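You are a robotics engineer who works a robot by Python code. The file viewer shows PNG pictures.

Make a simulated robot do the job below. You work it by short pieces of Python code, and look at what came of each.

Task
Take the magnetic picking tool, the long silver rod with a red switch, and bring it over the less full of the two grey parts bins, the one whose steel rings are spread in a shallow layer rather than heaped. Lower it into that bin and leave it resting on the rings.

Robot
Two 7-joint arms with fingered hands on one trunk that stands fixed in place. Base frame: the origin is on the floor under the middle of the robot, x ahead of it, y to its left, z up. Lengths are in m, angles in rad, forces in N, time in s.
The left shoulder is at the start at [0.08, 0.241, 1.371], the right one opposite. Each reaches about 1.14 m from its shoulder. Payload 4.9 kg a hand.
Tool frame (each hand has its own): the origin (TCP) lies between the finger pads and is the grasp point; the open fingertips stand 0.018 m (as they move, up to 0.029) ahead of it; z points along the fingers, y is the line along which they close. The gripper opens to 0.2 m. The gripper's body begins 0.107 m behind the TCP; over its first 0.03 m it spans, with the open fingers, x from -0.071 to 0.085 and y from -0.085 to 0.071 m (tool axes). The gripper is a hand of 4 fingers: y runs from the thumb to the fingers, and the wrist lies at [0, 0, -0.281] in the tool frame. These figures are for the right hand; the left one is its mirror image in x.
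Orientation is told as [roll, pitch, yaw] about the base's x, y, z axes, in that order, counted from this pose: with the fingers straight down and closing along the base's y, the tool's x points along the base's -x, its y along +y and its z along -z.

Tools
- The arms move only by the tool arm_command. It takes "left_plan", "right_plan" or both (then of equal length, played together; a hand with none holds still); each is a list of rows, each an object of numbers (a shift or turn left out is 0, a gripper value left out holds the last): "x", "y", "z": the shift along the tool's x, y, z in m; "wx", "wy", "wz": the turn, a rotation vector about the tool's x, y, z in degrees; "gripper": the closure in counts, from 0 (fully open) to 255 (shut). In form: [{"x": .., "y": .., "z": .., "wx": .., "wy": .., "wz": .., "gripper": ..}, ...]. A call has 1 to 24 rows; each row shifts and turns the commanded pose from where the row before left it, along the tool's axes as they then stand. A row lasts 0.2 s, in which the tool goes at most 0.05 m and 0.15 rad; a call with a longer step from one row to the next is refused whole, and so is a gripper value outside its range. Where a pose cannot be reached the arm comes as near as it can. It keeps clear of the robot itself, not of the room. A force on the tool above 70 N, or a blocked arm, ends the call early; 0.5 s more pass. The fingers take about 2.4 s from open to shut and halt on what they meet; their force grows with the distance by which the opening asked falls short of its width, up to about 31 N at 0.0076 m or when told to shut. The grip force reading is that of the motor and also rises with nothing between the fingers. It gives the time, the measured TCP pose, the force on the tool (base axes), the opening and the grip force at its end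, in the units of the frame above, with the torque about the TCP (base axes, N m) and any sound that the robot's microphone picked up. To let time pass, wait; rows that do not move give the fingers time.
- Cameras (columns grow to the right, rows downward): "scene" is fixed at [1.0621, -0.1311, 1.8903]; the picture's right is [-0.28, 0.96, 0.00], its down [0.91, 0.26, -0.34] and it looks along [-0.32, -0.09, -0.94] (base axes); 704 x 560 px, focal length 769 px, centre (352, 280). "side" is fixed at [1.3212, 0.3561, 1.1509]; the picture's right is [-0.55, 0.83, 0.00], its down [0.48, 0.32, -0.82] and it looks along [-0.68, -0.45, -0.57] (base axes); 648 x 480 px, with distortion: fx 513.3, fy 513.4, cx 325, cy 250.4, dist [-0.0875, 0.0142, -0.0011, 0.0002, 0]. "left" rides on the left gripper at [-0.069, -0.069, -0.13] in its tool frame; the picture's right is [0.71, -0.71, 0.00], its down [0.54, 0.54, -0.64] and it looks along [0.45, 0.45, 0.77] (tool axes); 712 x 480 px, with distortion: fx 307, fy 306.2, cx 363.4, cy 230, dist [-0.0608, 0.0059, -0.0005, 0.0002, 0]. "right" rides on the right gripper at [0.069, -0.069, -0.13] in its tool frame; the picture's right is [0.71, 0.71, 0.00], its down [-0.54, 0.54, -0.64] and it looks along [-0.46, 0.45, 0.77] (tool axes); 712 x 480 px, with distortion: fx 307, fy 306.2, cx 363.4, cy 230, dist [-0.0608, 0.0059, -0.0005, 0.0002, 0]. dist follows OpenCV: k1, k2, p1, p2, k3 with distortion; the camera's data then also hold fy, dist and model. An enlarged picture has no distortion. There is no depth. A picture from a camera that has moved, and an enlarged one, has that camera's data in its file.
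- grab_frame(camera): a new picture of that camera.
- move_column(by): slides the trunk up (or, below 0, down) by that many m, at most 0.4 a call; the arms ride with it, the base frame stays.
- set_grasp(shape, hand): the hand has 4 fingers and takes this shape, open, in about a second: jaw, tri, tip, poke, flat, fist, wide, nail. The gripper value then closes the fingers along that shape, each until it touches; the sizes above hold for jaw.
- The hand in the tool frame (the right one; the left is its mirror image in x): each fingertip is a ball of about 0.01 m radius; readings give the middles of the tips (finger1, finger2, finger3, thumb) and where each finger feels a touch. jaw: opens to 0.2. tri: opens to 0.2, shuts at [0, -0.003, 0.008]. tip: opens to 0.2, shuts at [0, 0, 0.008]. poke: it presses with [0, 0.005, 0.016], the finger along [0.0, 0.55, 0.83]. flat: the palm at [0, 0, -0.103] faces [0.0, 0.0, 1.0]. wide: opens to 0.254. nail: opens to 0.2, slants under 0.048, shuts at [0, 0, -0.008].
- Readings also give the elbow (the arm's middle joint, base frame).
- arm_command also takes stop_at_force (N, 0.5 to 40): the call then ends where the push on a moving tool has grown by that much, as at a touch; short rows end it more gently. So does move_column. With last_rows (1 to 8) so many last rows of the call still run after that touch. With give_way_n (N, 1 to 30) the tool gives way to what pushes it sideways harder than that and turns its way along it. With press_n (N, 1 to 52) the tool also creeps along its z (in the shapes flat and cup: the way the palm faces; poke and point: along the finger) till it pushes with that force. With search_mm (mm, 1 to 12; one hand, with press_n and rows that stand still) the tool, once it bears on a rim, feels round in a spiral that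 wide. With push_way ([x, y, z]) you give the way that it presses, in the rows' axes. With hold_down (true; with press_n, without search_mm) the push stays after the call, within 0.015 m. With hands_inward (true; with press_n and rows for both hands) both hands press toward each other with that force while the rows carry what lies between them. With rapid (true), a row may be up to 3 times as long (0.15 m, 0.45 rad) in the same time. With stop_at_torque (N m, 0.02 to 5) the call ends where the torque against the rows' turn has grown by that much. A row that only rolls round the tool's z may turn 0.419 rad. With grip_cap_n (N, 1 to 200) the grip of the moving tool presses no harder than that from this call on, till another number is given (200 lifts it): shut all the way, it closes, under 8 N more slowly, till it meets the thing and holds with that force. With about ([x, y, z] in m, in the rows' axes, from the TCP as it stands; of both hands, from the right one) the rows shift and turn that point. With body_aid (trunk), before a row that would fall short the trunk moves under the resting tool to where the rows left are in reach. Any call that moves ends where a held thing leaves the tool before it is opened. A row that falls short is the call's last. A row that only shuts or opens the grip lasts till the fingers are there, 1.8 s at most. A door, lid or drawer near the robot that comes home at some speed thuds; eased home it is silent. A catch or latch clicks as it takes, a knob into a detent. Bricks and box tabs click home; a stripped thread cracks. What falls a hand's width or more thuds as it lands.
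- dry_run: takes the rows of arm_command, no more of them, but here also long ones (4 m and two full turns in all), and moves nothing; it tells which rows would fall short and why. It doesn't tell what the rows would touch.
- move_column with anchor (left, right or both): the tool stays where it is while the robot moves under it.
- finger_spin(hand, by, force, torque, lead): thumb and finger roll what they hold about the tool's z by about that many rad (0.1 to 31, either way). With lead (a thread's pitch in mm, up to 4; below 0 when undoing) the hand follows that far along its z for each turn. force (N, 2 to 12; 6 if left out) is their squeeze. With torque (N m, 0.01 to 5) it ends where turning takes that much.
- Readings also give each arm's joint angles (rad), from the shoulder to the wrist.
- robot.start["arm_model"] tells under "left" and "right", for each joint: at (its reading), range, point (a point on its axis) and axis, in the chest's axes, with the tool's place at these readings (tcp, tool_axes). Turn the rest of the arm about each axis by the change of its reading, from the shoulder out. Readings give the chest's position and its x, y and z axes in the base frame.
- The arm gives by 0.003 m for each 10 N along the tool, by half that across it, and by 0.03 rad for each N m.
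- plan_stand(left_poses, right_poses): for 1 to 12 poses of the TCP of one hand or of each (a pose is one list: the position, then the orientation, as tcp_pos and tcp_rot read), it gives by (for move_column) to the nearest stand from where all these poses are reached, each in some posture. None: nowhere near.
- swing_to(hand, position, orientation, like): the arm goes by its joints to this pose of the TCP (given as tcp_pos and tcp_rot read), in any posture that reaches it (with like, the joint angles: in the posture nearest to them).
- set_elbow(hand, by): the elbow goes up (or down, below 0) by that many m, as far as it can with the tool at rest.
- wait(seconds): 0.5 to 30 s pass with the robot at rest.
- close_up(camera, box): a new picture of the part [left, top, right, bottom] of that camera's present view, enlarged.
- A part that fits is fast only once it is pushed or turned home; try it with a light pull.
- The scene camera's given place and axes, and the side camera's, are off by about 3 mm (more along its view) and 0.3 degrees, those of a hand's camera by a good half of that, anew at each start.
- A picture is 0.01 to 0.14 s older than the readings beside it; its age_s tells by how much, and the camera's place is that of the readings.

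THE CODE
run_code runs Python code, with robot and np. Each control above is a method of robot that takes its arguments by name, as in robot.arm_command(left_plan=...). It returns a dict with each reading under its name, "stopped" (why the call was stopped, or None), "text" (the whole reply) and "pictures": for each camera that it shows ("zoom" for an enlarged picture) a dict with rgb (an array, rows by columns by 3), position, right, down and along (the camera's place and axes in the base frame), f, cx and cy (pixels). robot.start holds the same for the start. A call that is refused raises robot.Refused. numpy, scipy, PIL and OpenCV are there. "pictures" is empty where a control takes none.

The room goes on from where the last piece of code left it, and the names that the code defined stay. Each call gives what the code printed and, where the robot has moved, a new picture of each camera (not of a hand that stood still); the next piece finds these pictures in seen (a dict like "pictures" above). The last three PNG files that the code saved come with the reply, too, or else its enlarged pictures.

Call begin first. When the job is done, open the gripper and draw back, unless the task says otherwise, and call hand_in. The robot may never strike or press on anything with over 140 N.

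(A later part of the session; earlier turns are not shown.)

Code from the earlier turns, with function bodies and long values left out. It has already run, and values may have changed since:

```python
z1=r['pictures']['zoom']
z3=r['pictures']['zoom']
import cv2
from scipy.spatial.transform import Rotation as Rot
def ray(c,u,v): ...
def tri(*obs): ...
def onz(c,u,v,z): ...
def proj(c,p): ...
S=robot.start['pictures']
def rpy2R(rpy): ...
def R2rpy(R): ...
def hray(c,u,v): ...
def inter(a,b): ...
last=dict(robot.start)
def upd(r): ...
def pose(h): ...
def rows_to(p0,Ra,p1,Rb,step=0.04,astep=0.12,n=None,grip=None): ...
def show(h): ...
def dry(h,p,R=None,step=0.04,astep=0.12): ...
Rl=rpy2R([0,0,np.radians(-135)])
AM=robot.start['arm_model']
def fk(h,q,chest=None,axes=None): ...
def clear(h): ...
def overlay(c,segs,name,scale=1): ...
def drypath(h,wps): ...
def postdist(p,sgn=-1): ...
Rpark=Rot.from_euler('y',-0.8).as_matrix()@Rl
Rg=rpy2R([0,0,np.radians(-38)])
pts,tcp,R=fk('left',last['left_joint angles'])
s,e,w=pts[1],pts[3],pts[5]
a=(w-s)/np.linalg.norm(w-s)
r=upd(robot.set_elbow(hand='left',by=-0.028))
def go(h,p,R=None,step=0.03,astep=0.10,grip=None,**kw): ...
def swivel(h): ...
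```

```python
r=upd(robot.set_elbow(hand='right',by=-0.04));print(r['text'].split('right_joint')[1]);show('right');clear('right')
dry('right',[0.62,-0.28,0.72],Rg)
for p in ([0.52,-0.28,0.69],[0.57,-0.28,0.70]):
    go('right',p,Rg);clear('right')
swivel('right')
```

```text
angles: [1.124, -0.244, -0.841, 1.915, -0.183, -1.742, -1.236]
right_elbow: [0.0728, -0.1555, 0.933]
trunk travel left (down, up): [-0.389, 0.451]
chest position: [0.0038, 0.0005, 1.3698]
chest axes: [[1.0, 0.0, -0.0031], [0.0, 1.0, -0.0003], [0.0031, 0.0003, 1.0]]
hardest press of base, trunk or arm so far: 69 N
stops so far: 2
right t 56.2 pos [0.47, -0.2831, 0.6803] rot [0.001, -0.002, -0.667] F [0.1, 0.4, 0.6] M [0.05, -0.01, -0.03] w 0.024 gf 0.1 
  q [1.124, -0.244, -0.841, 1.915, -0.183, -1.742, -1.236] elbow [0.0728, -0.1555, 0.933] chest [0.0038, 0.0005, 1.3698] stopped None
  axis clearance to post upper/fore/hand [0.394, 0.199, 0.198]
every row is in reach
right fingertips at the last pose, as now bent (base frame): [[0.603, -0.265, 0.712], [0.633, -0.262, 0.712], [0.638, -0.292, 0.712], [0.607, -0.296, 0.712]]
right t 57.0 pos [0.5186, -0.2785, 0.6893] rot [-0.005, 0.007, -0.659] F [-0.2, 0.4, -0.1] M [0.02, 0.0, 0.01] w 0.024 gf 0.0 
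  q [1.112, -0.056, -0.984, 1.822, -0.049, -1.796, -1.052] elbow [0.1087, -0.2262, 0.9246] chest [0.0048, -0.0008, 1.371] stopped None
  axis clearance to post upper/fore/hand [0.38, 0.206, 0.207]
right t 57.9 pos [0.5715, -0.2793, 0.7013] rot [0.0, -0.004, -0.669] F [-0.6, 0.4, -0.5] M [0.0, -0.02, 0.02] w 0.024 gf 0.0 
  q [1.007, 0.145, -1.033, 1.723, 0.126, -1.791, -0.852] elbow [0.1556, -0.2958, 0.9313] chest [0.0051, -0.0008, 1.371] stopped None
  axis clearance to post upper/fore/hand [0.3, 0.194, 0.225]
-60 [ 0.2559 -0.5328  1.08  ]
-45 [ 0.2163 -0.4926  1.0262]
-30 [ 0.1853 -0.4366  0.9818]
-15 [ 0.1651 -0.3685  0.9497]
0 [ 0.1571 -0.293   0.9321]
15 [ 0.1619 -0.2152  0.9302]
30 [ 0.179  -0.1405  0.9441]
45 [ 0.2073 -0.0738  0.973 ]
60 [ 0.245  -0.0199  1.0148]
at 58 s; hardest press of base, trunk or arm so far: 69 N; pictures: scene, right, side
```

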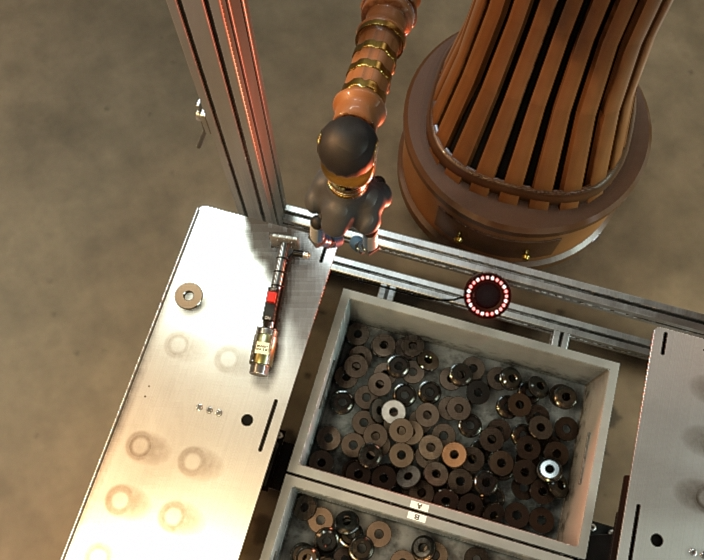

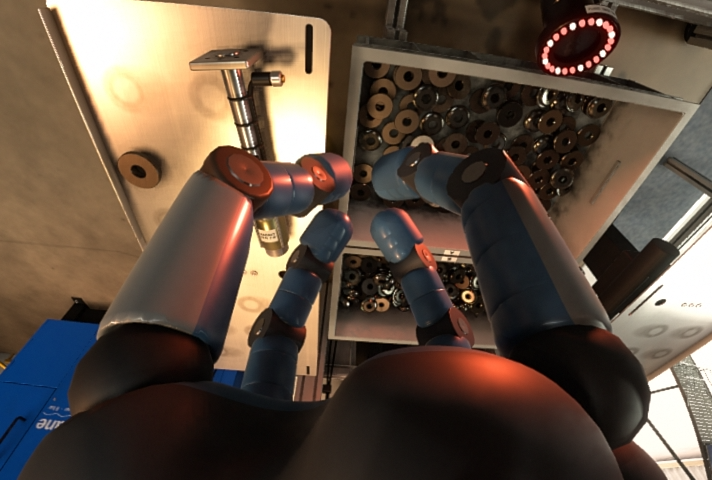

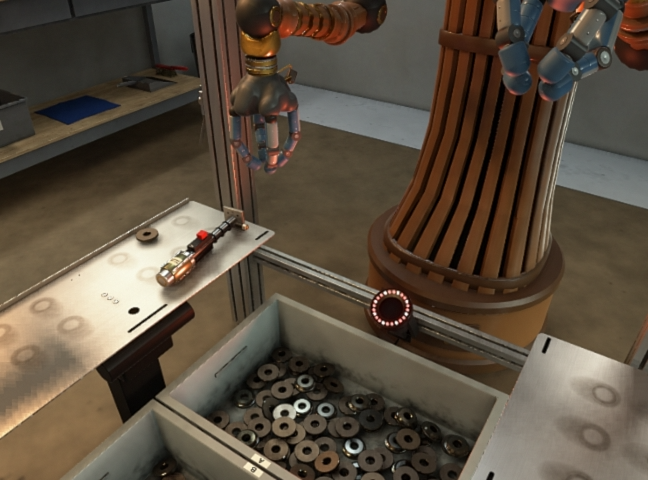

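```python
go('right',[0.63,-0.28,0.70],Rg);clear('right')
r=upd(robot.set_elbow(hand='right',by=-0.06));print(r['text'][-400:]);show('right');clear('right');swivel('right')
r=upd(robot.arm_command(right_plan=[dict(gripper=0)]))
```

```text
right t 58.7 pos [0.6308, -0.2808, 0.7005] rot [-0.001, 0.0, -0.658] F [0.6, -0.2, 0.4] M [-0.02, -0.05, -0.04] w 0.024 gf 0.1 
  q [0.855, 0.34, -1.025, 1.555, 0.291, -1.726, -0.721] elbow [0.2185, -0.3452, 0.9565] chest [0.0065, -0.0009, 1.371] stopped None
  axis clearance to post upper/fore/hand [0.218, 0.16, 0.259]
oint angles: [0.784, 0.304, -0.908, 1.557, 0.243, -1.737, -0.768]
right_elbow: [0.2163, -0.3282, 0.9518]
right hand out of reach, approached as far as the arm can: row 1
trunk travel left (down, up): [-0.389, 0.451]
chest position: [0.0061, -0.0004, 1.3709]
chest axes: [[1.0, 0.0, -0.0038], [0.0, 1.0, -0.0002], [0.0038, 0.0002, 1.0]]
hardest press of base, trunk or arm so far: 69 N
stops so far: 2
right t 59.3 pos [0.6305, -0.2805, 0.7004] rot [0.006, -0.002, -0.659] F [-0.1, -0.2, 0.0] M [-0.04, -0.01, 0.04] w 0.024 gf 0.2 
  q [0.784, 0.304, -0.908, 1.557, 0.243, -1.737, -0.768] elbow [0.2163, -0.3282, 0.9518] chest [0.0061, -0.0004, 1.3709] stopped None
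  axis clearance to post upper/fore/hand [0.231, 0.17, 0.258]
-60 [ 0.3187 -0.5213  1.1144]
-45 [ 0.2821 -0.4937  1.0602]
-30 [ 0.2517 -0.4501  1.0132]
-15 [ 0.2297 -0.3935  0.9764]
0 [ 0.2174 -0.3279  0.9524]
15 [ 0.2158 -0.2576  0.9429]
30 [ 0.225  -0.1874  0.9484]
45 [ 0.2443 -0.1222  0.9687]
60 [ 0.2723 -0.0664  1.0023]
at 62 s; hardest press of base, trunk or arm so far: 69 N; pictures: scene, right, side
```

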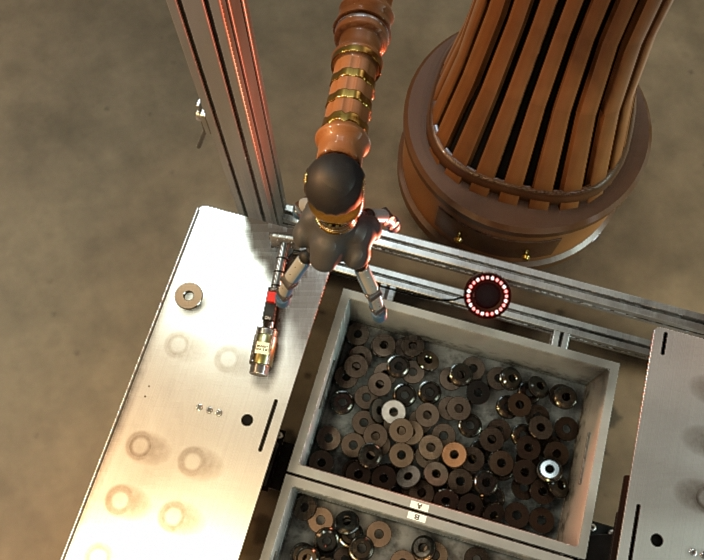

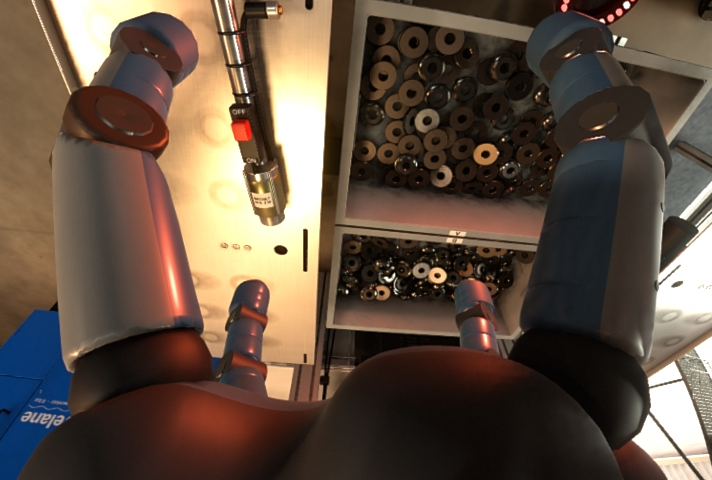

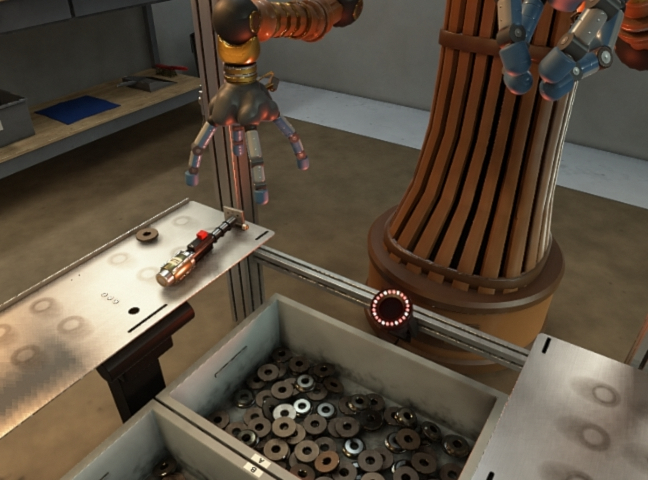

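```python
from scipy.optimize import least_squares
def ik(h,p,R,q0,elbow=None,chest=None,we=0.05):
    rg=np.array(AM[h]['range'])
    def f(q):
        pts,t,Rt=fk(h,q,chest)
        res=list(t-p)+list(0.3*Rot.from_matrix(Rt.T@R).as_rotvec())
        res+=list(we*(pts[3]-elbow)) if elbow is not None else list(0.002*(q-q0))
        return res
    s=least_squares(f,np.clip(q0,rg[:,0]+1e-3,rg[:,1]-1e-3),bounds=(rg[:,0],rg[:,1]));return s.x,np.linalg.norm(s.fun[:6])
q0=np.array(last['right_joint angles']);p,R=pose('right')
q1,err=ik('right',p,R,q0,np.array([0.22,-0.21,0.945]));print(q1,err)
for t in np.linspace(0,1,6):
    pts,tc,_=fk('right',q0+(q1-q0)*t);print(tc,pts[3])
r=robot.close_up(camera='right',box=[150,0,390,240]);c1=r['pictures']['zoom']
r=robot.close_up(camera='right',box=[180,95,350,235]);c2=r['pictures']['zoom']
r=robot.close_up(camera='side',box=[150,215,240,295]);c3=r['pictures']['zoom']
```

```text
[-0.3513  0.241   0.5261  1.5496 -0.1177 -1.7518 -1.096 ] 8.225898442498489e-06
[ 0.6302 -0.2793  0.7021] [ 0.2177 -0.3283  0.9524]
[ 0.6573 -0.2773  0.7225] [ 0.2318 -0.3041  0.9527]
[ 0.6702 -0.2751  0.7324] [ 0.239  -0.2788  0.9521]
[ 0.6695 -0.2742  0.7313] [ 0.2394 -0.2537  0.9507]
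[ 0.6561 -0.2758  0.7199] [ 0.2336 -0.2306  0.9483]
[ 0.6308 -0.281   0.7004] [ 0.2223 -0.2104  0.9454]
at 62 s; hardest press of base, trunk or arm so far: 69 N; pictures: 095_zoom.png, 096_zoom.png, 097_zoom.png
```

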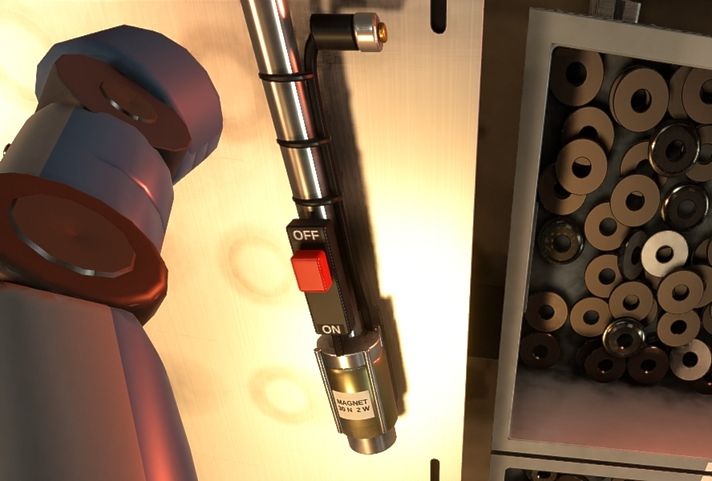

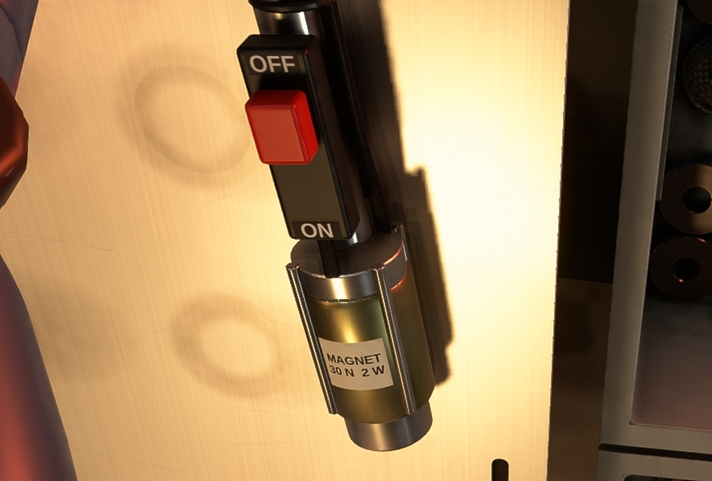

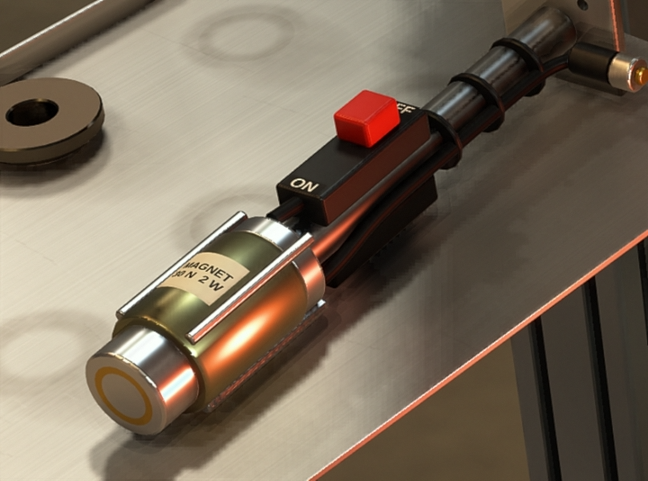

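```python
r=upd(robot.swing_to(hand='right',position=list(map(float,p)),orientation=list(map(float,R2rpy(R))),like=list(map(float,q1))));show('right');clear('right')
assert not r['stopped']
for i in range(2):
    r=upd(robot.move_column(by=-0.10,anchor='right'));show('right');clear('right');clear('left')
    if r['stopped'] or 'leant' in r['text']: print(r['text']);break
show('left')
```

```text
right t 66.1 pos [0.6301, -0.2801, 0.6995] rot [0.0, -0.002, -0.656] F [0.4, 1.3, -0.1] M [0.02, 0.0, 0.01] w 0.1993 gf 0.1 
  q [-0.323, 0.234, 0.485, 1.557, -0.108, -1.756, -1.086] elbow [0.2178, -0.2176, 0.9439] chest [0.0054, 0.0006, 1.3718] stopped None
  axis clearance to post upper/fore/hand [0.317, 0.223, 0.257]
right t 68.2 pos [0.6305, -0.282, 0.7021] rot [0.002, -0.004, -0.656] F [0.1, -0.2, 0.9] M [-0.03, 0.05, -0.02] w 0.1993 gf 0.0 
  q [-0.347, 0.291, 0.515, 1.742, -0.152, -1.984, -1.126] elbow [0.2381, -0.2039, 0.8498] chest [0.0052, 0.0008, 1.2692] stopped None
  axis clearance to post upper/fore/hand [0.315, 0.227, 0.257]
  axis clearance to post upper/fore/hand [0.199, 0.174, 0.249]
right t 73.9 pos [0.6309, -0.2818, 0.702] rot [0.002, -0.004, -0.656] F [0.3, -0.8, 0.2] M [0.03, 0.03, -0.01] w 0.1993 gf 0.0 
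  q [-0.803, 0.681, 1.22, 1.869, -0.71, -2.014, -1.6] elbow [0.3118, -0.056, 0.8286] chest [0.0051, 0.0012, 1.1723] stopped None
  axis clearance to post upper/fore/hand [0.382, 0.257, 0.258]
  axis clearance to post upper/fore/hand [0.198, 0.173, 0.249]
left t 73.9 pos [0.7934, 0.2557, 0.8173] rot [0.625, 0.521, -2.2] F [0.9, -0.1, 0.2] M [-0.01, -0.02, 0.02] w 0.0203 gf 0.1 
  q [0.541, 0.386, -0.606, 2.009, 0.147, -1.524, -0.627] elbow [0.2623, 0.3217, 0.7712] chest [0.0051, 0.0012, 1.1723] stopped None
at 74 s; hardest press of base, trunk or arm so far: 69 N; pictures: scene, left, side
```

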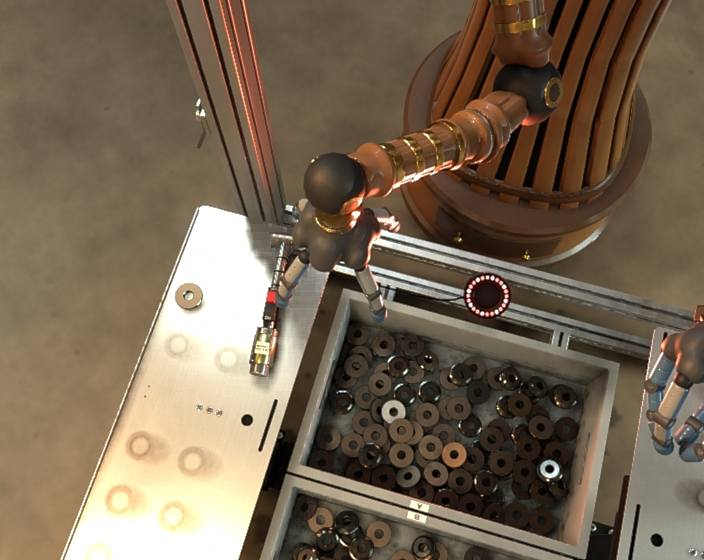

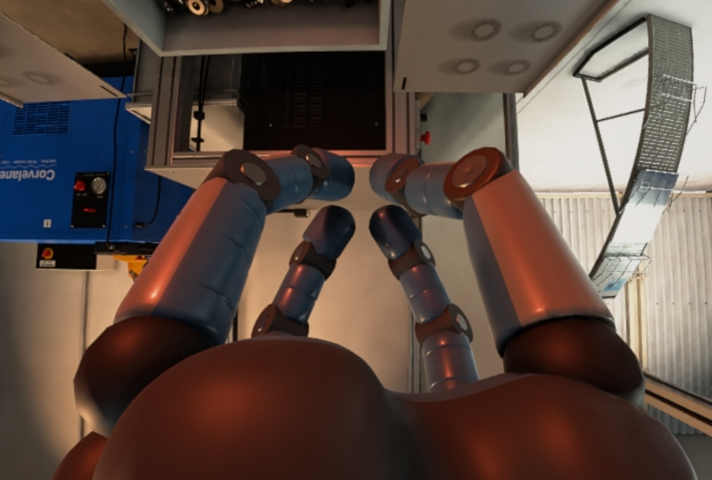

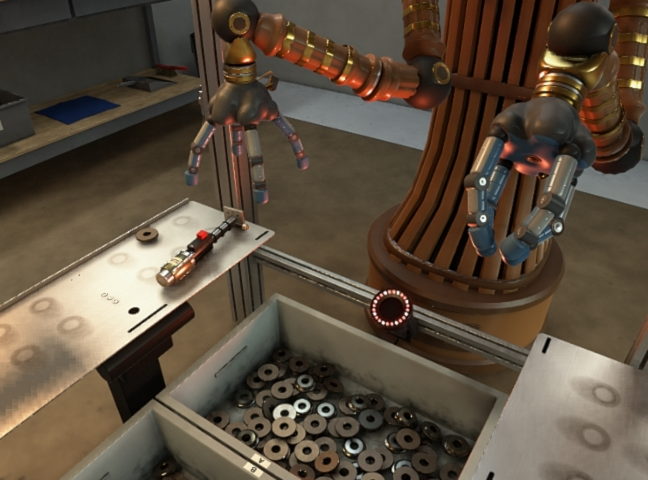

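```python
dry('right',[0.68,-0.40,0.62],Rg)
go('right',[0.66,-0.34,0.66],Rg);clear('right')
go('right',[0.68,-0.40,0.62],Rg);clear('right')
r=robot.close_up(camera='right',box=[220,0,510,240]);c4=r['pictures']['zoom']
```

```text
every row is in reach
right fingertips at the last pose, as now bent (base frame): [[0.593, -0.331, 0.61], [0.748, -0.313, 0.61], [0.766, -0.467, 0.61], [0.612, -0.486, 0.61]]
right t 74.9 pos [0.6606, -0.3381, 0.6574] rot [0.001, 0.0, -0.662] F [-0.3, -0.5, 0.2] M [0.01, -0.03, 0.03] w 0.1993 gf 0.1 
  q [-0.702, 0.815, 1.372, 1.709, -0.819, -1.808, -1.74] elbow [0.3594, -0.0582, 0.8708] chest [0.0054, 0.0007, 1.1726] stopped None
  axis clearance to post upper/fore/hand [0.372, 0.235, 0.239]
right t 75.9 pos [0.6777, -0.4001, 0.6209] rot [0.001, 0.0, -0.665] F [0.4, -0.4, -0.1] M [-0.03, 0.0, 0.03] w 0.1993 gf 0.1 
  q [-0.539, 0.815, 1.351, 1.559, -0.796, -1.721, -1.777] elbow [0.3863, -0.1033, 0.8698] chest [0.0044, 0.0001, 1.1708] stopped None
  axis clearance to post upper/fore/hand [0.346, 0.205, 0.224]
at 76 s; hardest press of base, trunk or arm so far: 69 N; pictures: scene, right, side, 105_zoom.png
```

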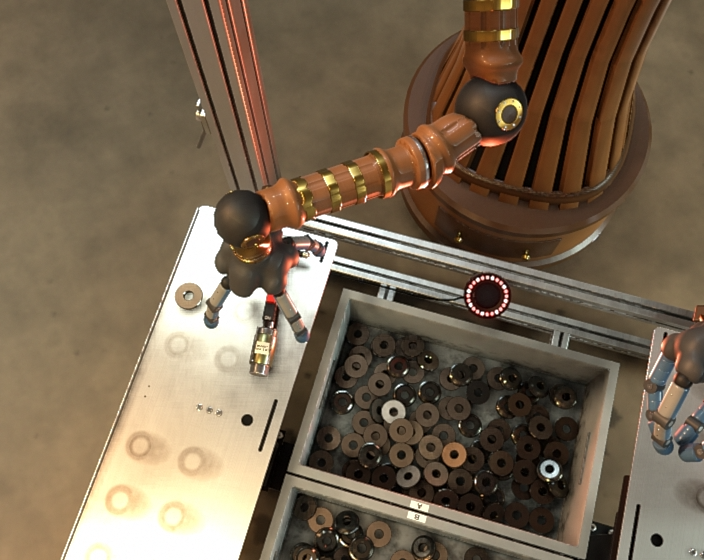

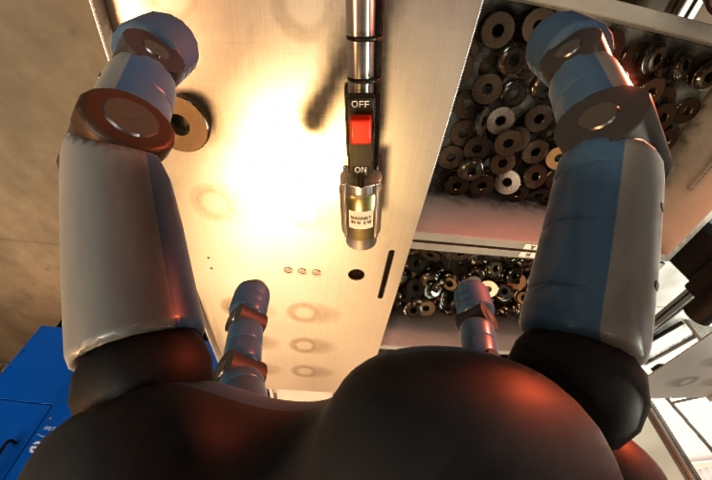

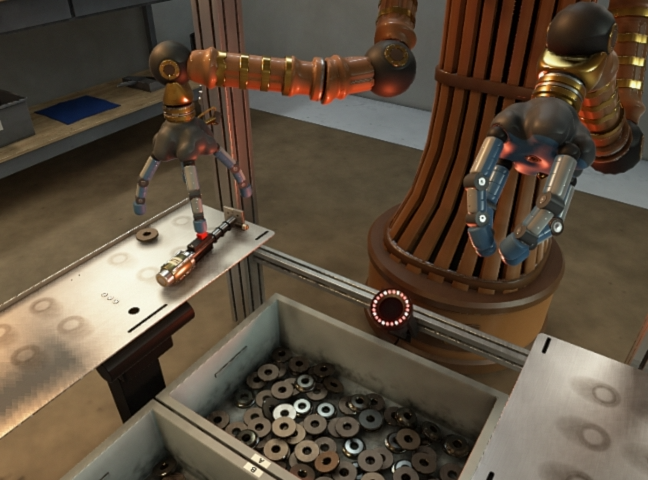

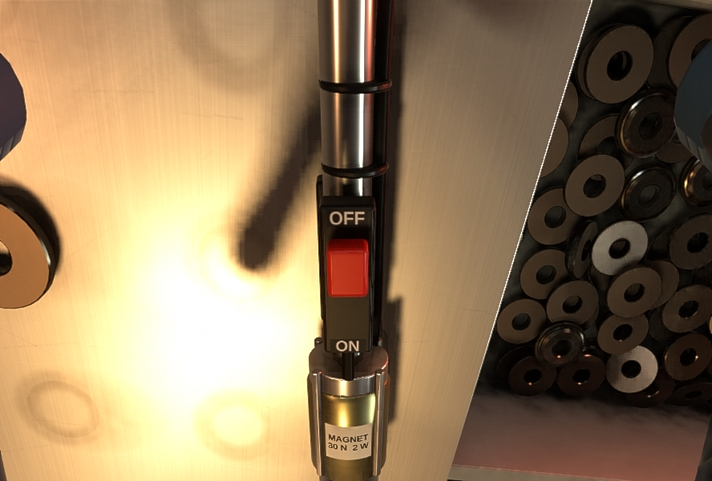

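```python
R4=seen['right']
for nm,obs in {
 'OFF':[(c2,272,64),(c4,347,218),(z3,340,290)],
 'ON':[(c2,317,231),(c4,347,346),(z3,263,341)],
 'redtop':[(c2,274,133),(c4,348,273),(z3,319,319)],
 'label':[(c2,355,364),(c4,348,442),(z3,185,384)],
 'rodL start':[(c2,291,266),(c4,314,376)],
 'rodR start':[(c2,378,269),(c4,383,376)],
 'ON side':[(c2,317,231),(c4,347,346),(c3,304,184)],
 'label side':[(c2,355,364),(c4,348,442),(c3,204,279)],
 'hole':[(c1,1,1),(R4,356,274)][1:]+[(S['side'],134,310),(S['scene'],247,420),(S['right'],351,324)],
 'ring':[(c4,2,258),(z3,46,124)],
}.items(): print(nm,tri(*obs))
print(onz(R4,356,274,0.475),onz(S['right'],351,324,0.475))
# widths at rod axis height
za=0.497
for nm,a,b in [('rod',(322,130),(375,130)),('rod+cable',(322,130),(390,130)),('mag',(308,385),(389,385))]:
    A,B=onz(c4,*a,za),onz(c4,*b,za);print(nm,A,B,np.linalg.norm(A-B))
for nm,a in [('mag start',(348,366))]: print(nm,onz(c4,*a,za))
for nm,a in [('mag end',(266,473-0)),('tip',(284,500)),('mag start',(308,378)),('plate',(366,88))]: print(nm,onz(z1,*a,za))
```

```text
OFF (array([ 0.6545, -0.4051,  0.5165]), [0.0012, 0.001, 0.0008])
ON (array([ 0.7101, -0.3984,  0.5151]), [0.0013, 0.0013, 0.0008])
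redtop (array([ 0.6717, -0.4033,  0.5253]), [0.0003, 0.0008, 0.0006])
label (array([ 0.7694, -0.3919,  0.5091]), [0.0016, 0.0005, 0.0017])
rodL start (array([ 0.7344, -0.4131,  0.5012]), [0.0016, 0.0016])
rodR start (array([ 0.7276, -0.3802,  0.5068]), [0.001, 0.001])
ON side (array([ 0.7093, -0.3988,  0.5166]), [0.0021, 0.001, 0.0013])
label side (array([ 0.7666, -0.3918,  0.5116]), [0.0015, 0.001, 0.0006])
hole (array([ 0.893 , -0.3848,  0.4698]), [0.0005, 0.0016, 0.0038, 0.0026])
ring (array([ 0.7039, -0.5632,  0.4778]), [0.0001, 0.0001])
[ 0.8879 -0.3854  0.475 ] [ 0.8868 -0.3935  0.475 ]
rod [ 0.6295 -0.4186  0.497 ] [ 0.6271 -0.3986  0.497 ] 0.020232255536850857
rod+cable [ 0.6295 -0.4186  0.497 ] [ 0.6264 -0.3929  0.497 ] 0.025959954631472885
mag [ 0.7445 -0.4158  0.497 ] [ 0.7397 -0.375   0.497 ] 0.04111497579540236
mag start [ 0.7311 -0.3969  0.497 ]
mag end [ 0.7913 -0.3996  0.497 ]
tip [ 0.8035 -0.3846  0.497 ]
mag start [ 0.7304 -0.3941  0.497 ]
plate [ 0.5458 -0.4174  0.497 ]
at 76 s; hardest press of base, trunk or arm so far: 69 N; pictures: none, as the robot has not moved
```

```python
Rg=rpy2R([0,0,np.radians(-38.4)])
G=np.array([0.714,-0.398,0.498])
r=upd(robot.arm_command(right_plan=[dict(gripper=112)]));print(r['right_fingertips'])
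dry('right',G,Rg)
go('right',[G[0],G[1],0.56],Rg,step=0.02);clear('right')
def tips(h='right'):
    p,R=pose(h);return np.array([p+R@np.array(t) for t in last[h+'_fingertips']])
print(tips())
r=robot.close_up(camera='side',box=[120,170,280,310])
```

```text
[[0.0656, -0.0006, 0.008], [-0.0005, 0.0666, 0.0081], [-0.065, 0.0002, 0.0078], [-0.0001, -0.0656, 0.008]]
every row is in reach
right fingertips at the last pose, as now bent (base frame): [[0.664, -0.359, 0.49], [0.756, -0.348, 0.49], [0.766, -0.44, 0.49], [0.674, -0.451, 0.49]]
right t 79.7 pos [0.7158, -0.3984, 0.5606] rot [0.002, 0.003, -0.675] F [-1.1, -1.2, -0.1] M [-0.02, -0.02, -0.02] w 0.1123 gf 0.0 
  q [-0.456, 0.822, 1.339, 1.326, -0.789, -1.569, -1.677] elbow [0.3968, -0.1326, 0.8713] chest [0.0043, 0.0002, 1.1707] stopped None
  axis clearance to post upper/fore/hand [0.329, 0.223, 0.26]
[[ 0.6642 -0.3564  0.5531]
 [ 0.7578 -0.3467  0.5526]
 [ 0.7667 -0.4388  0.5526]
 [ 0.6749 -0.4496  0.5525]]
at 80 s; hardest press of base, trunk or arm so far: 69 N; pictures: scene, right, side, 110_zoom.png
```

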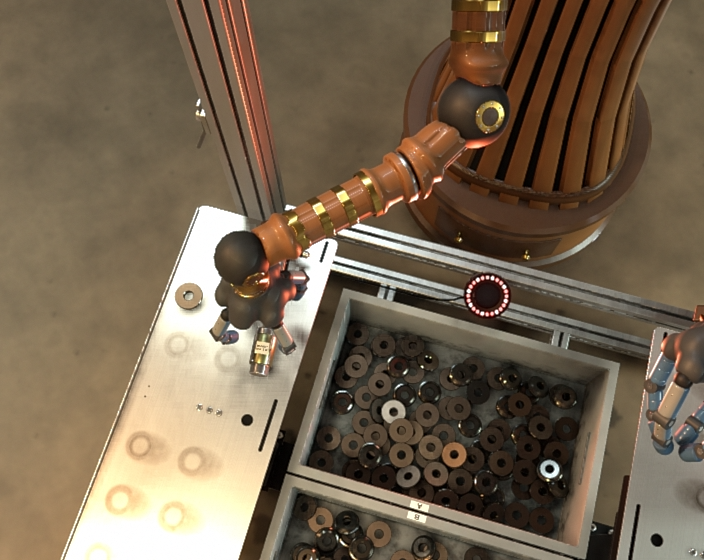

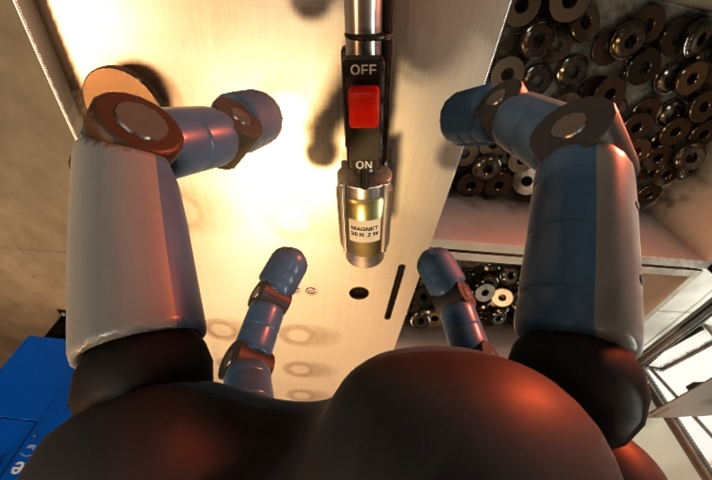

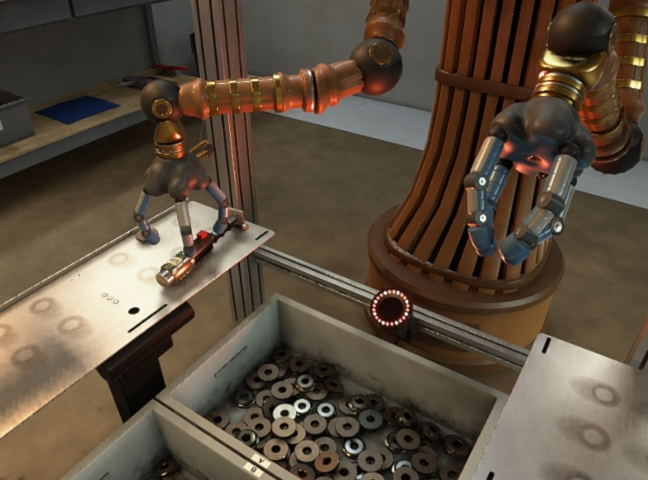

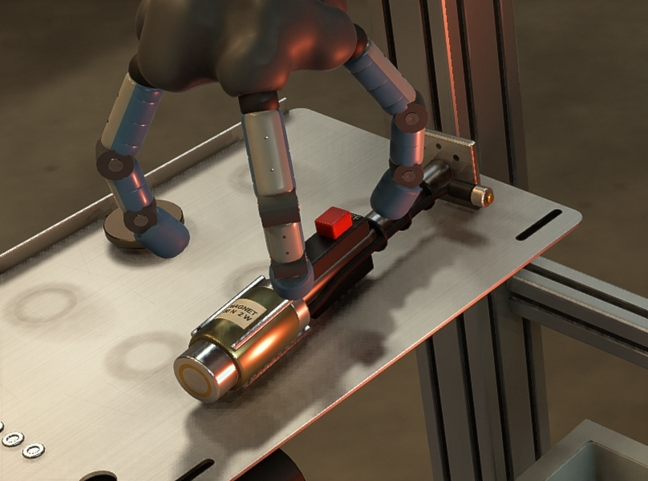

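```python
r=go('right',[0.714,-0.398,0.497],Rg,step=0.008,stop_at_force=4);clear('right')
print(tips())
r=robot.close_up(camera='side',box=[130,190,270,310])
```

```text
right t 82.7 pos [0.713, -0.3992, 0.4952] rot [0.0, 0.005, -0.667] F [0.0, 0.3, 0.2] M [0.03, 0.02, 0.01] w 0.1123 gf 0.0 
  q [-0.415, 0.782, 1.353, 1.19, -0.763, -1.45, -1.642] elbow [0.3902, -0.1468, 0.8598] chest [0.0053, 0.0007, 1.1717] stopped None
  axis clearance to post upper/fore/hand [0.319, 0.216, 0.259]
[[ 0.661  -0.3576  0.4878]
 [ 0.7546 -0.3472  0.4871]
 [ 0.7642 -0.4392  0.4871]
 [ 0.6725 -0.4508  0.4872]]
at 83 s; hardest press of base, trunk or arm so far: 69 N; pictures: scene, right, side, 113_zoom.png
```

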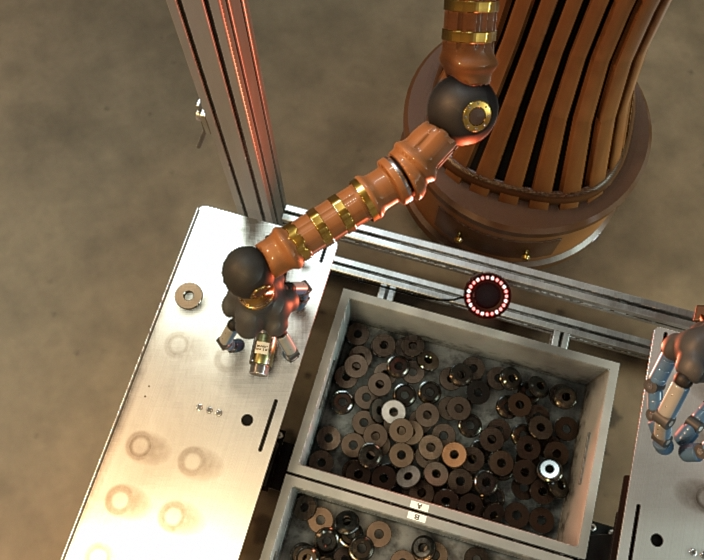

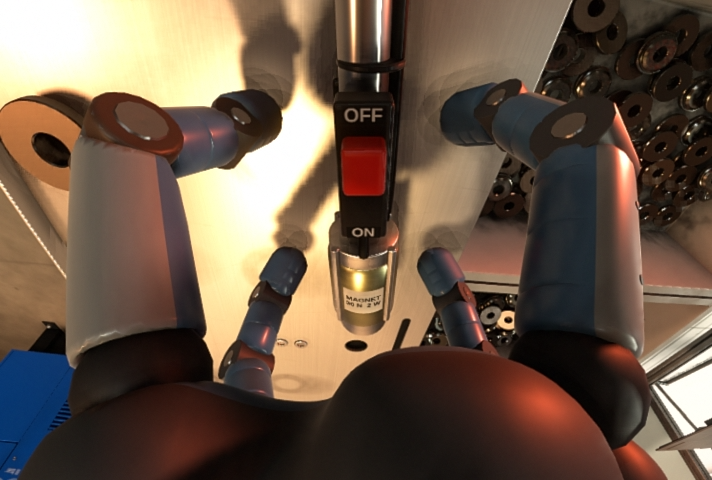

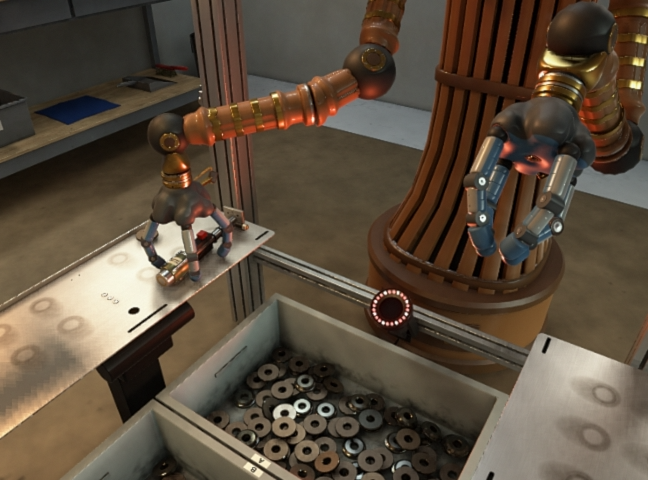

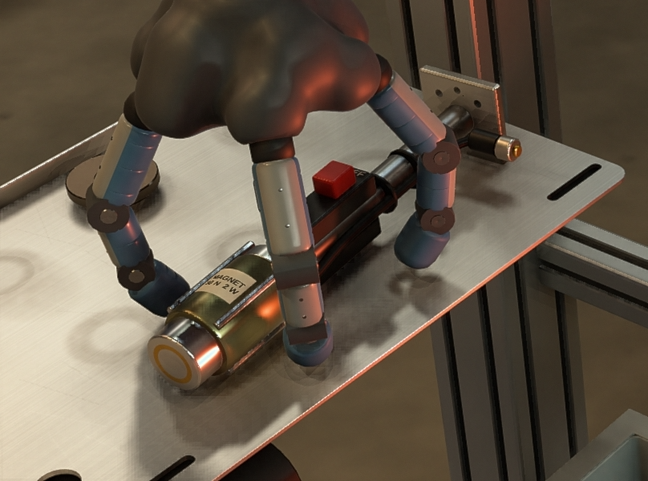

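```python
r=upd(robot.arm_command(right_plan=[dict(y=0.0006,x=-0.0005,z=-0.001,gripper=150)]))
r=upd(robot.arm_command(right_plan=[dict(gripper=g) for g in (160,170,180,190,200,210,220,235,255)]+[{}]*3,grip_cap_n=25))
print(r['text']);print(tips())
r=robot.close_up(camera='side',box=[130,190,270,310])
```

```text
t: 86.8
left_tcp_pos: [0.7939, 0.2545, 0.8179]
left_tcp_rot: [0.625, 0.524, -2.202]
left_wrist_force: [-0.4, 0.1, 0.7]
left_mean force: [-0.03, 0.02, 0.01]
left_moment: [0.02, -0.03, 0.02]
left_grip_width: 0.0203
left_gripper_force: 0.1
left_shape: jaw
left_fingertips: [[-0.0193, -0.0006, 0.0082], [0.0004, 0.02, 0.0076], [0.0203, -0.0003, 0.0078], [0.0002, -0.0207, 0.0085]]
left_joint angles: [0.541, 0.386, -0.606, 2.012, 0.147, -1.527, -0.627]
left_elbow: [0.2623, 0.3233, 0.7705]
right_tcp_pos: [0.715, -0.3991, 0.495]
right_tcp_rot: [-0.006, 0.011, -0.667]
right_wrist_force: [1.8, 1.4, -0.9]
right_mean force: [1.08, 0.48, -0.06]
right_moment: [0.02, 0.32, -0.05]
right_grip_width: 0.0595
right_gripper_force: 25.2
right_shape: jaw
right_fingertips: [[0.0227, 0.004, 0.0002], [0.006, 0.0309, 0.0039], [-0.0328, -0.0079, 0.005], [-0.0001, -0.0285, 0.0025]]
right_touch: [[0.0189, -0.0008, 0.0048], [0.0015, 0.0267, 0.0041], [-0.029, -0.0036, 0.0038], [0.0056, -0.0269, 0.0086]]
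right_joint angles: [-0.408, 0.785, 1.347, 1.18, -0.771, -1.454, -1.635]
right_elbow: [0.39, -0.1478, 0.8582]
right joints allow a turn about the tool's z of: [4.887, -1.571]
trunk travel left (down, up): [-0.189, 0.651]
chest position: [0.0058, 0.0006, 1.1717]
chest axes: [[1.0, 0.0, -0.0049], [0.0, 1.0, -0.0001], [0.0049, 0.0001, 1.0]]
hardest press of base, trunk or arm so far: 69 N
stops so far: 2
[[ 0.6996 -0.3819  0.495 ]
 [ 0.7294 -0.3711  0.491 ]
 [ 0.7358 -0.4256  0.4897]
 [ 0.6974 -0.4215  0.4927]]
at 87 s; hardest press of base, trunk or arm so far: 69 N; pictures: scene, right, side, 117_zoom.png
```

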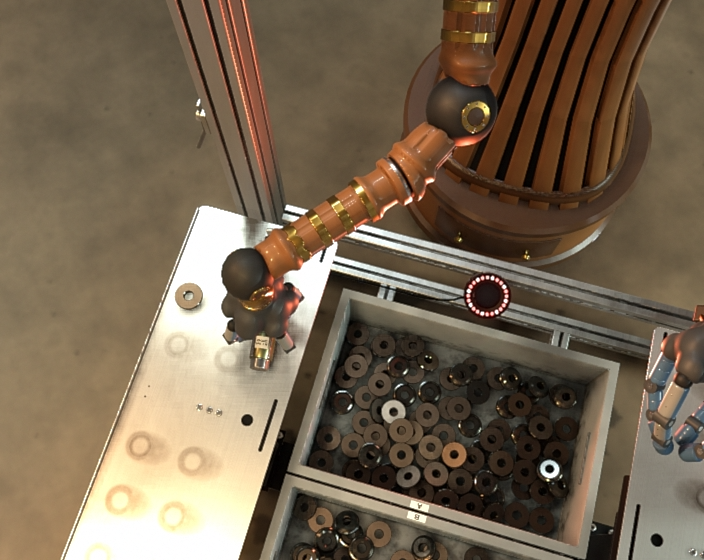

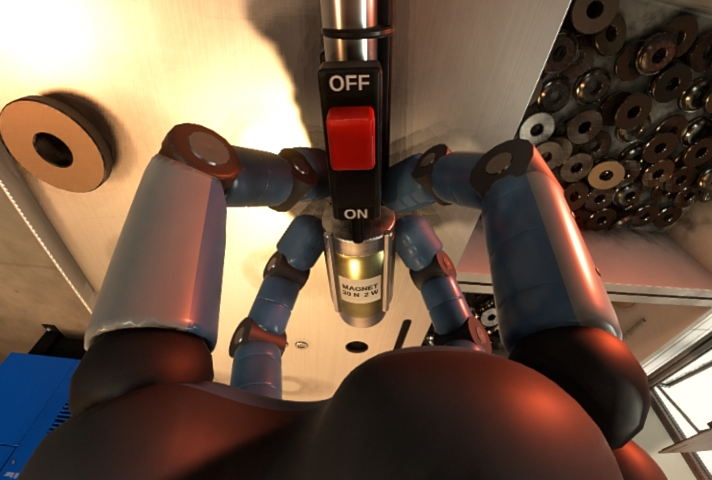

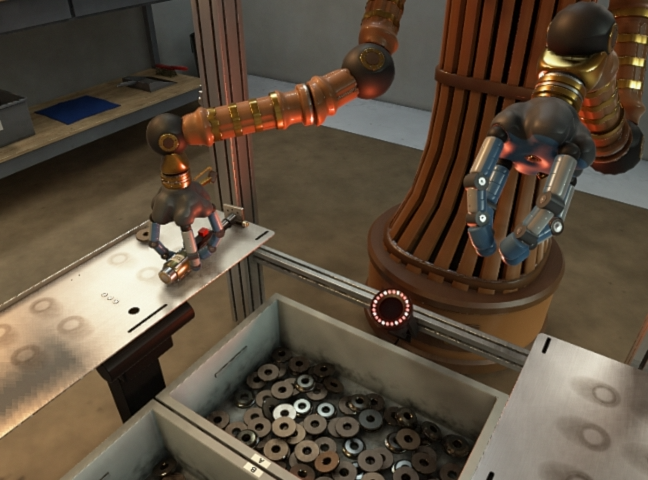

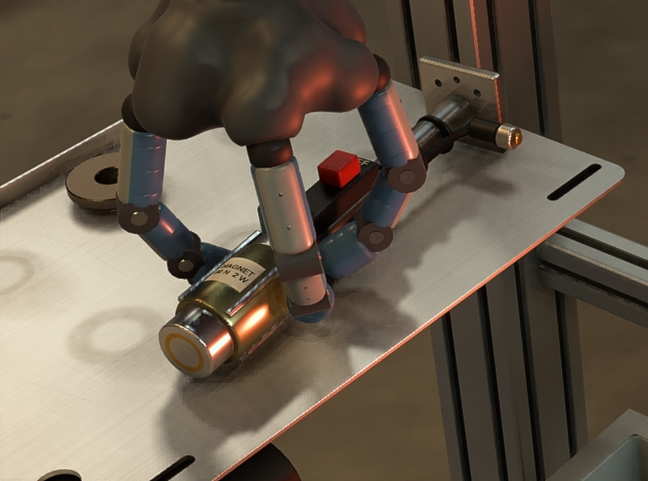

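```python
p,R=pose('right')
r=go('right',p+[0,0,0.022],R,step=0.005)
r=upd(robot.wait(seconds=1.0));print({k:v for k,v in r.items() if k.startswith('right')})
r=robot.close_up(camera='side',box=[130,180,270,300]);s1=r['pictures']['zoom']
```

```text
right t 88.9 pos [0.7146, -0.3995, 0.5172] rot [-0.001, 0.002, -0.667] F [0.0, -0.3, -8.0] M [0.04, -0.15, 0.03] w 0.0584 gf 25.6 
  q [-0.435, 0.789, 1.34, 1.25, -0.763, -1.497, -1.653] elbow [0.3906, -0.1416, 0.8606] chest [0.0064, -0.0012, 1.1706] stopped None
{'right_tcp_pos': [0.7146, -0.3995, 0.5171], 'right_tcp_rot': [0.001, 0.0, -0.667], 'right_wrist_force': [0.5, 0.2, -7.1], 'right_mean force': [0.08, 0.04, -7.34], 'right_moment': [0.08, -0.12, 0.03], 'right_grip_width': 0.0584, 'right_gripper_force': 25.1, 'right_shape': 'jaw', 'right_fingertips': [[0.0243, 0.0033, 0.0021], [0.0066, 0.0301, 0.0042], [-0.0323, -0.0076, 0.005], [0.0003, -0.0277, 0.0024]], 'right_touch': [[0.0208, -0.0038, 0.0088], [0.0035, 0.0255, 0.0035], [-0.0279, -0.0035, 0.0039], [0.0062, -0.0266, 0.01]], 'right_joint angles': [-0.436, 0.789, 1.34, 1.25, -0.763, -1.496, -1.653], 'right_elbow': [0.3906, -0.1416, 0.8606]}
at 90 s; hardest press of base, trunk or arm so far: 69 N; pictures: scene, right, side, 121_zoom.png
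```

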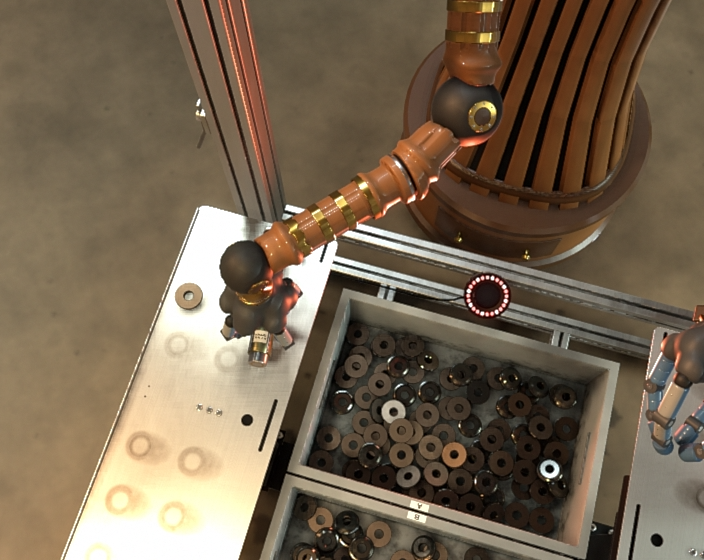

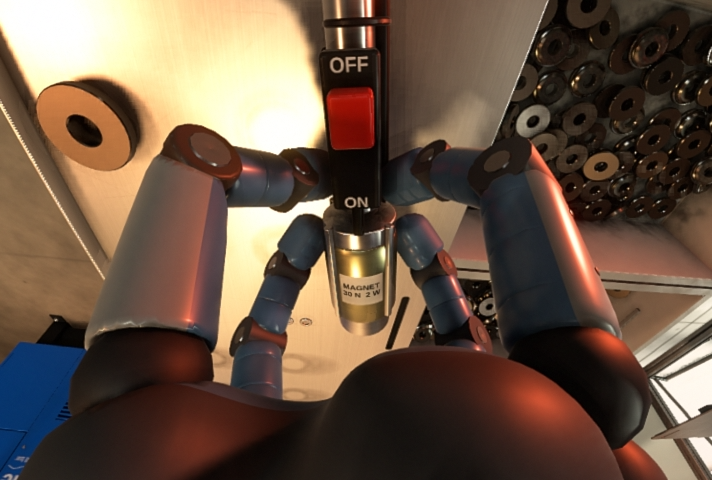

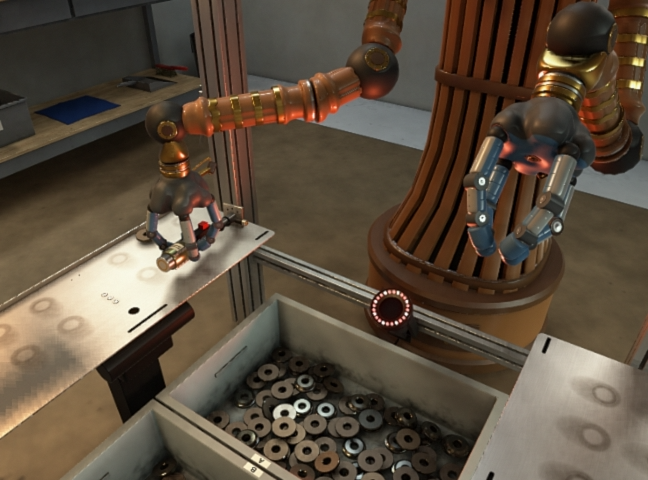

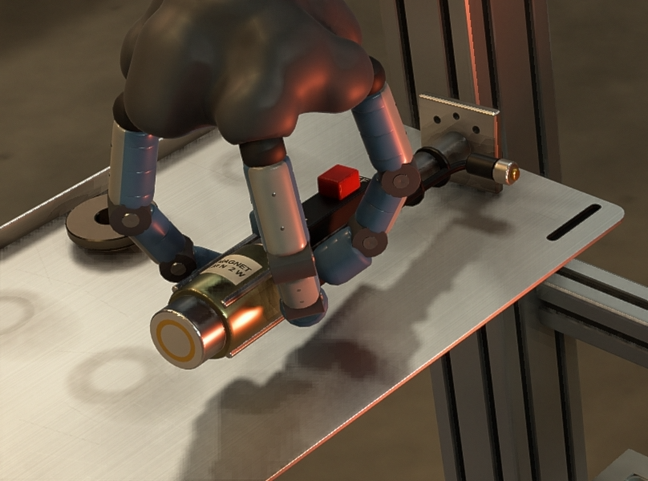

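```python
def knob(c):
    im=c['rgb'].astype(int);m=(im[...,0]>90)&(im[...,0]>3.2*im[...,1])&(im[...,0]>3.2*im[...,2]);m[:,:300]=0;m[:,400:]=0;m[230:]=0
    n,lab,st,ce=cv2.connectedComponentsWithStats(m.astype(np.uint8));i=1+np.argmax(st[1:,4]);return st[i],ce[i]
print(knob(seen['right']))
p,R=pose('right')
r=go('right',p+[0,0,0.02],R,step=0.005)
print(knob(robot.grab_frame(camera='right')['pictures']['right']))
r=upd(robot.wait(seconds=2.0));print({k:v for k,v in r.items() if k.startswith('right')})
print(knob(robot.grab_frame(camera='right')['pictures']['right']))
r=robot.close_up(camera='side',box=[130,170,270,290]);s2=r['pictures']['zoom']
```

```text
(array([ 326,   88,   48,   61, 2606], dtype=int32), array([351.0104, 117.7559]))
right t 91.3 pos [0.7137, -0.4003, 0.5391] rot [0.001, 0.0, -0.667] F [-0.3, 0.2, -9.8] M [0.09, -0.3, -0.01] w 0.0582 gf 24.6 
  q [-0.45, 0.794, 1.332, 1.299, -0.763, -1.538, -1.663] elbow [0.3909, -0.1337, 0.862] chest [0.0064, -0.0012, 1.1705] stopped None
(array([ 324,   85,   49,   62, 2539], dtype=int32), array([348.6471, 115.1091]))
{'right_tcp_pos': [0.7137, -0.4006, 0.5392], 'right_tcp_rot': [0.001, 0.0, -0.669], 'right_wrist_force': [-0.8, 0.2, -8.1], 'right_mean force': [0.18, -0.02, -8.68], 'right_moment': [0.08, -0.3, 0.01], 'right_grip_width': 0.0582, 'right_gripper_force': 24.7, 'right_shape': 'jaw', 'right_fingertips': [[0.0256, 0.001, 0.0021], [0.0066, 0.0301, 0.0042], [-0.0316, -0.007, 0.0038], [-0.0002, -0.0268, 0.0019]], 'right_touch': [[0.0208, -0.0041, 0.01], [0.0029, 0.0256, 0.0034], [-0.0279, -0.0029, 0.0036], [0.0057, -0.0243, 0.0013]], 'right_joint angles': [-0.45, 0.794, 1.332, 1.297, -0.763, -1.538, -1.663], 'right_elbow': [0.3909, -0.1337, 0.862]}
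(array([ 324,   86,   48,   62, 2573], dtype=int32), array([348.5597, 115.4986]))
at 93 s; hardest press of base, trunk or arm so far: 69 N; pictures: scene, right, side, 127_zoom.png
```

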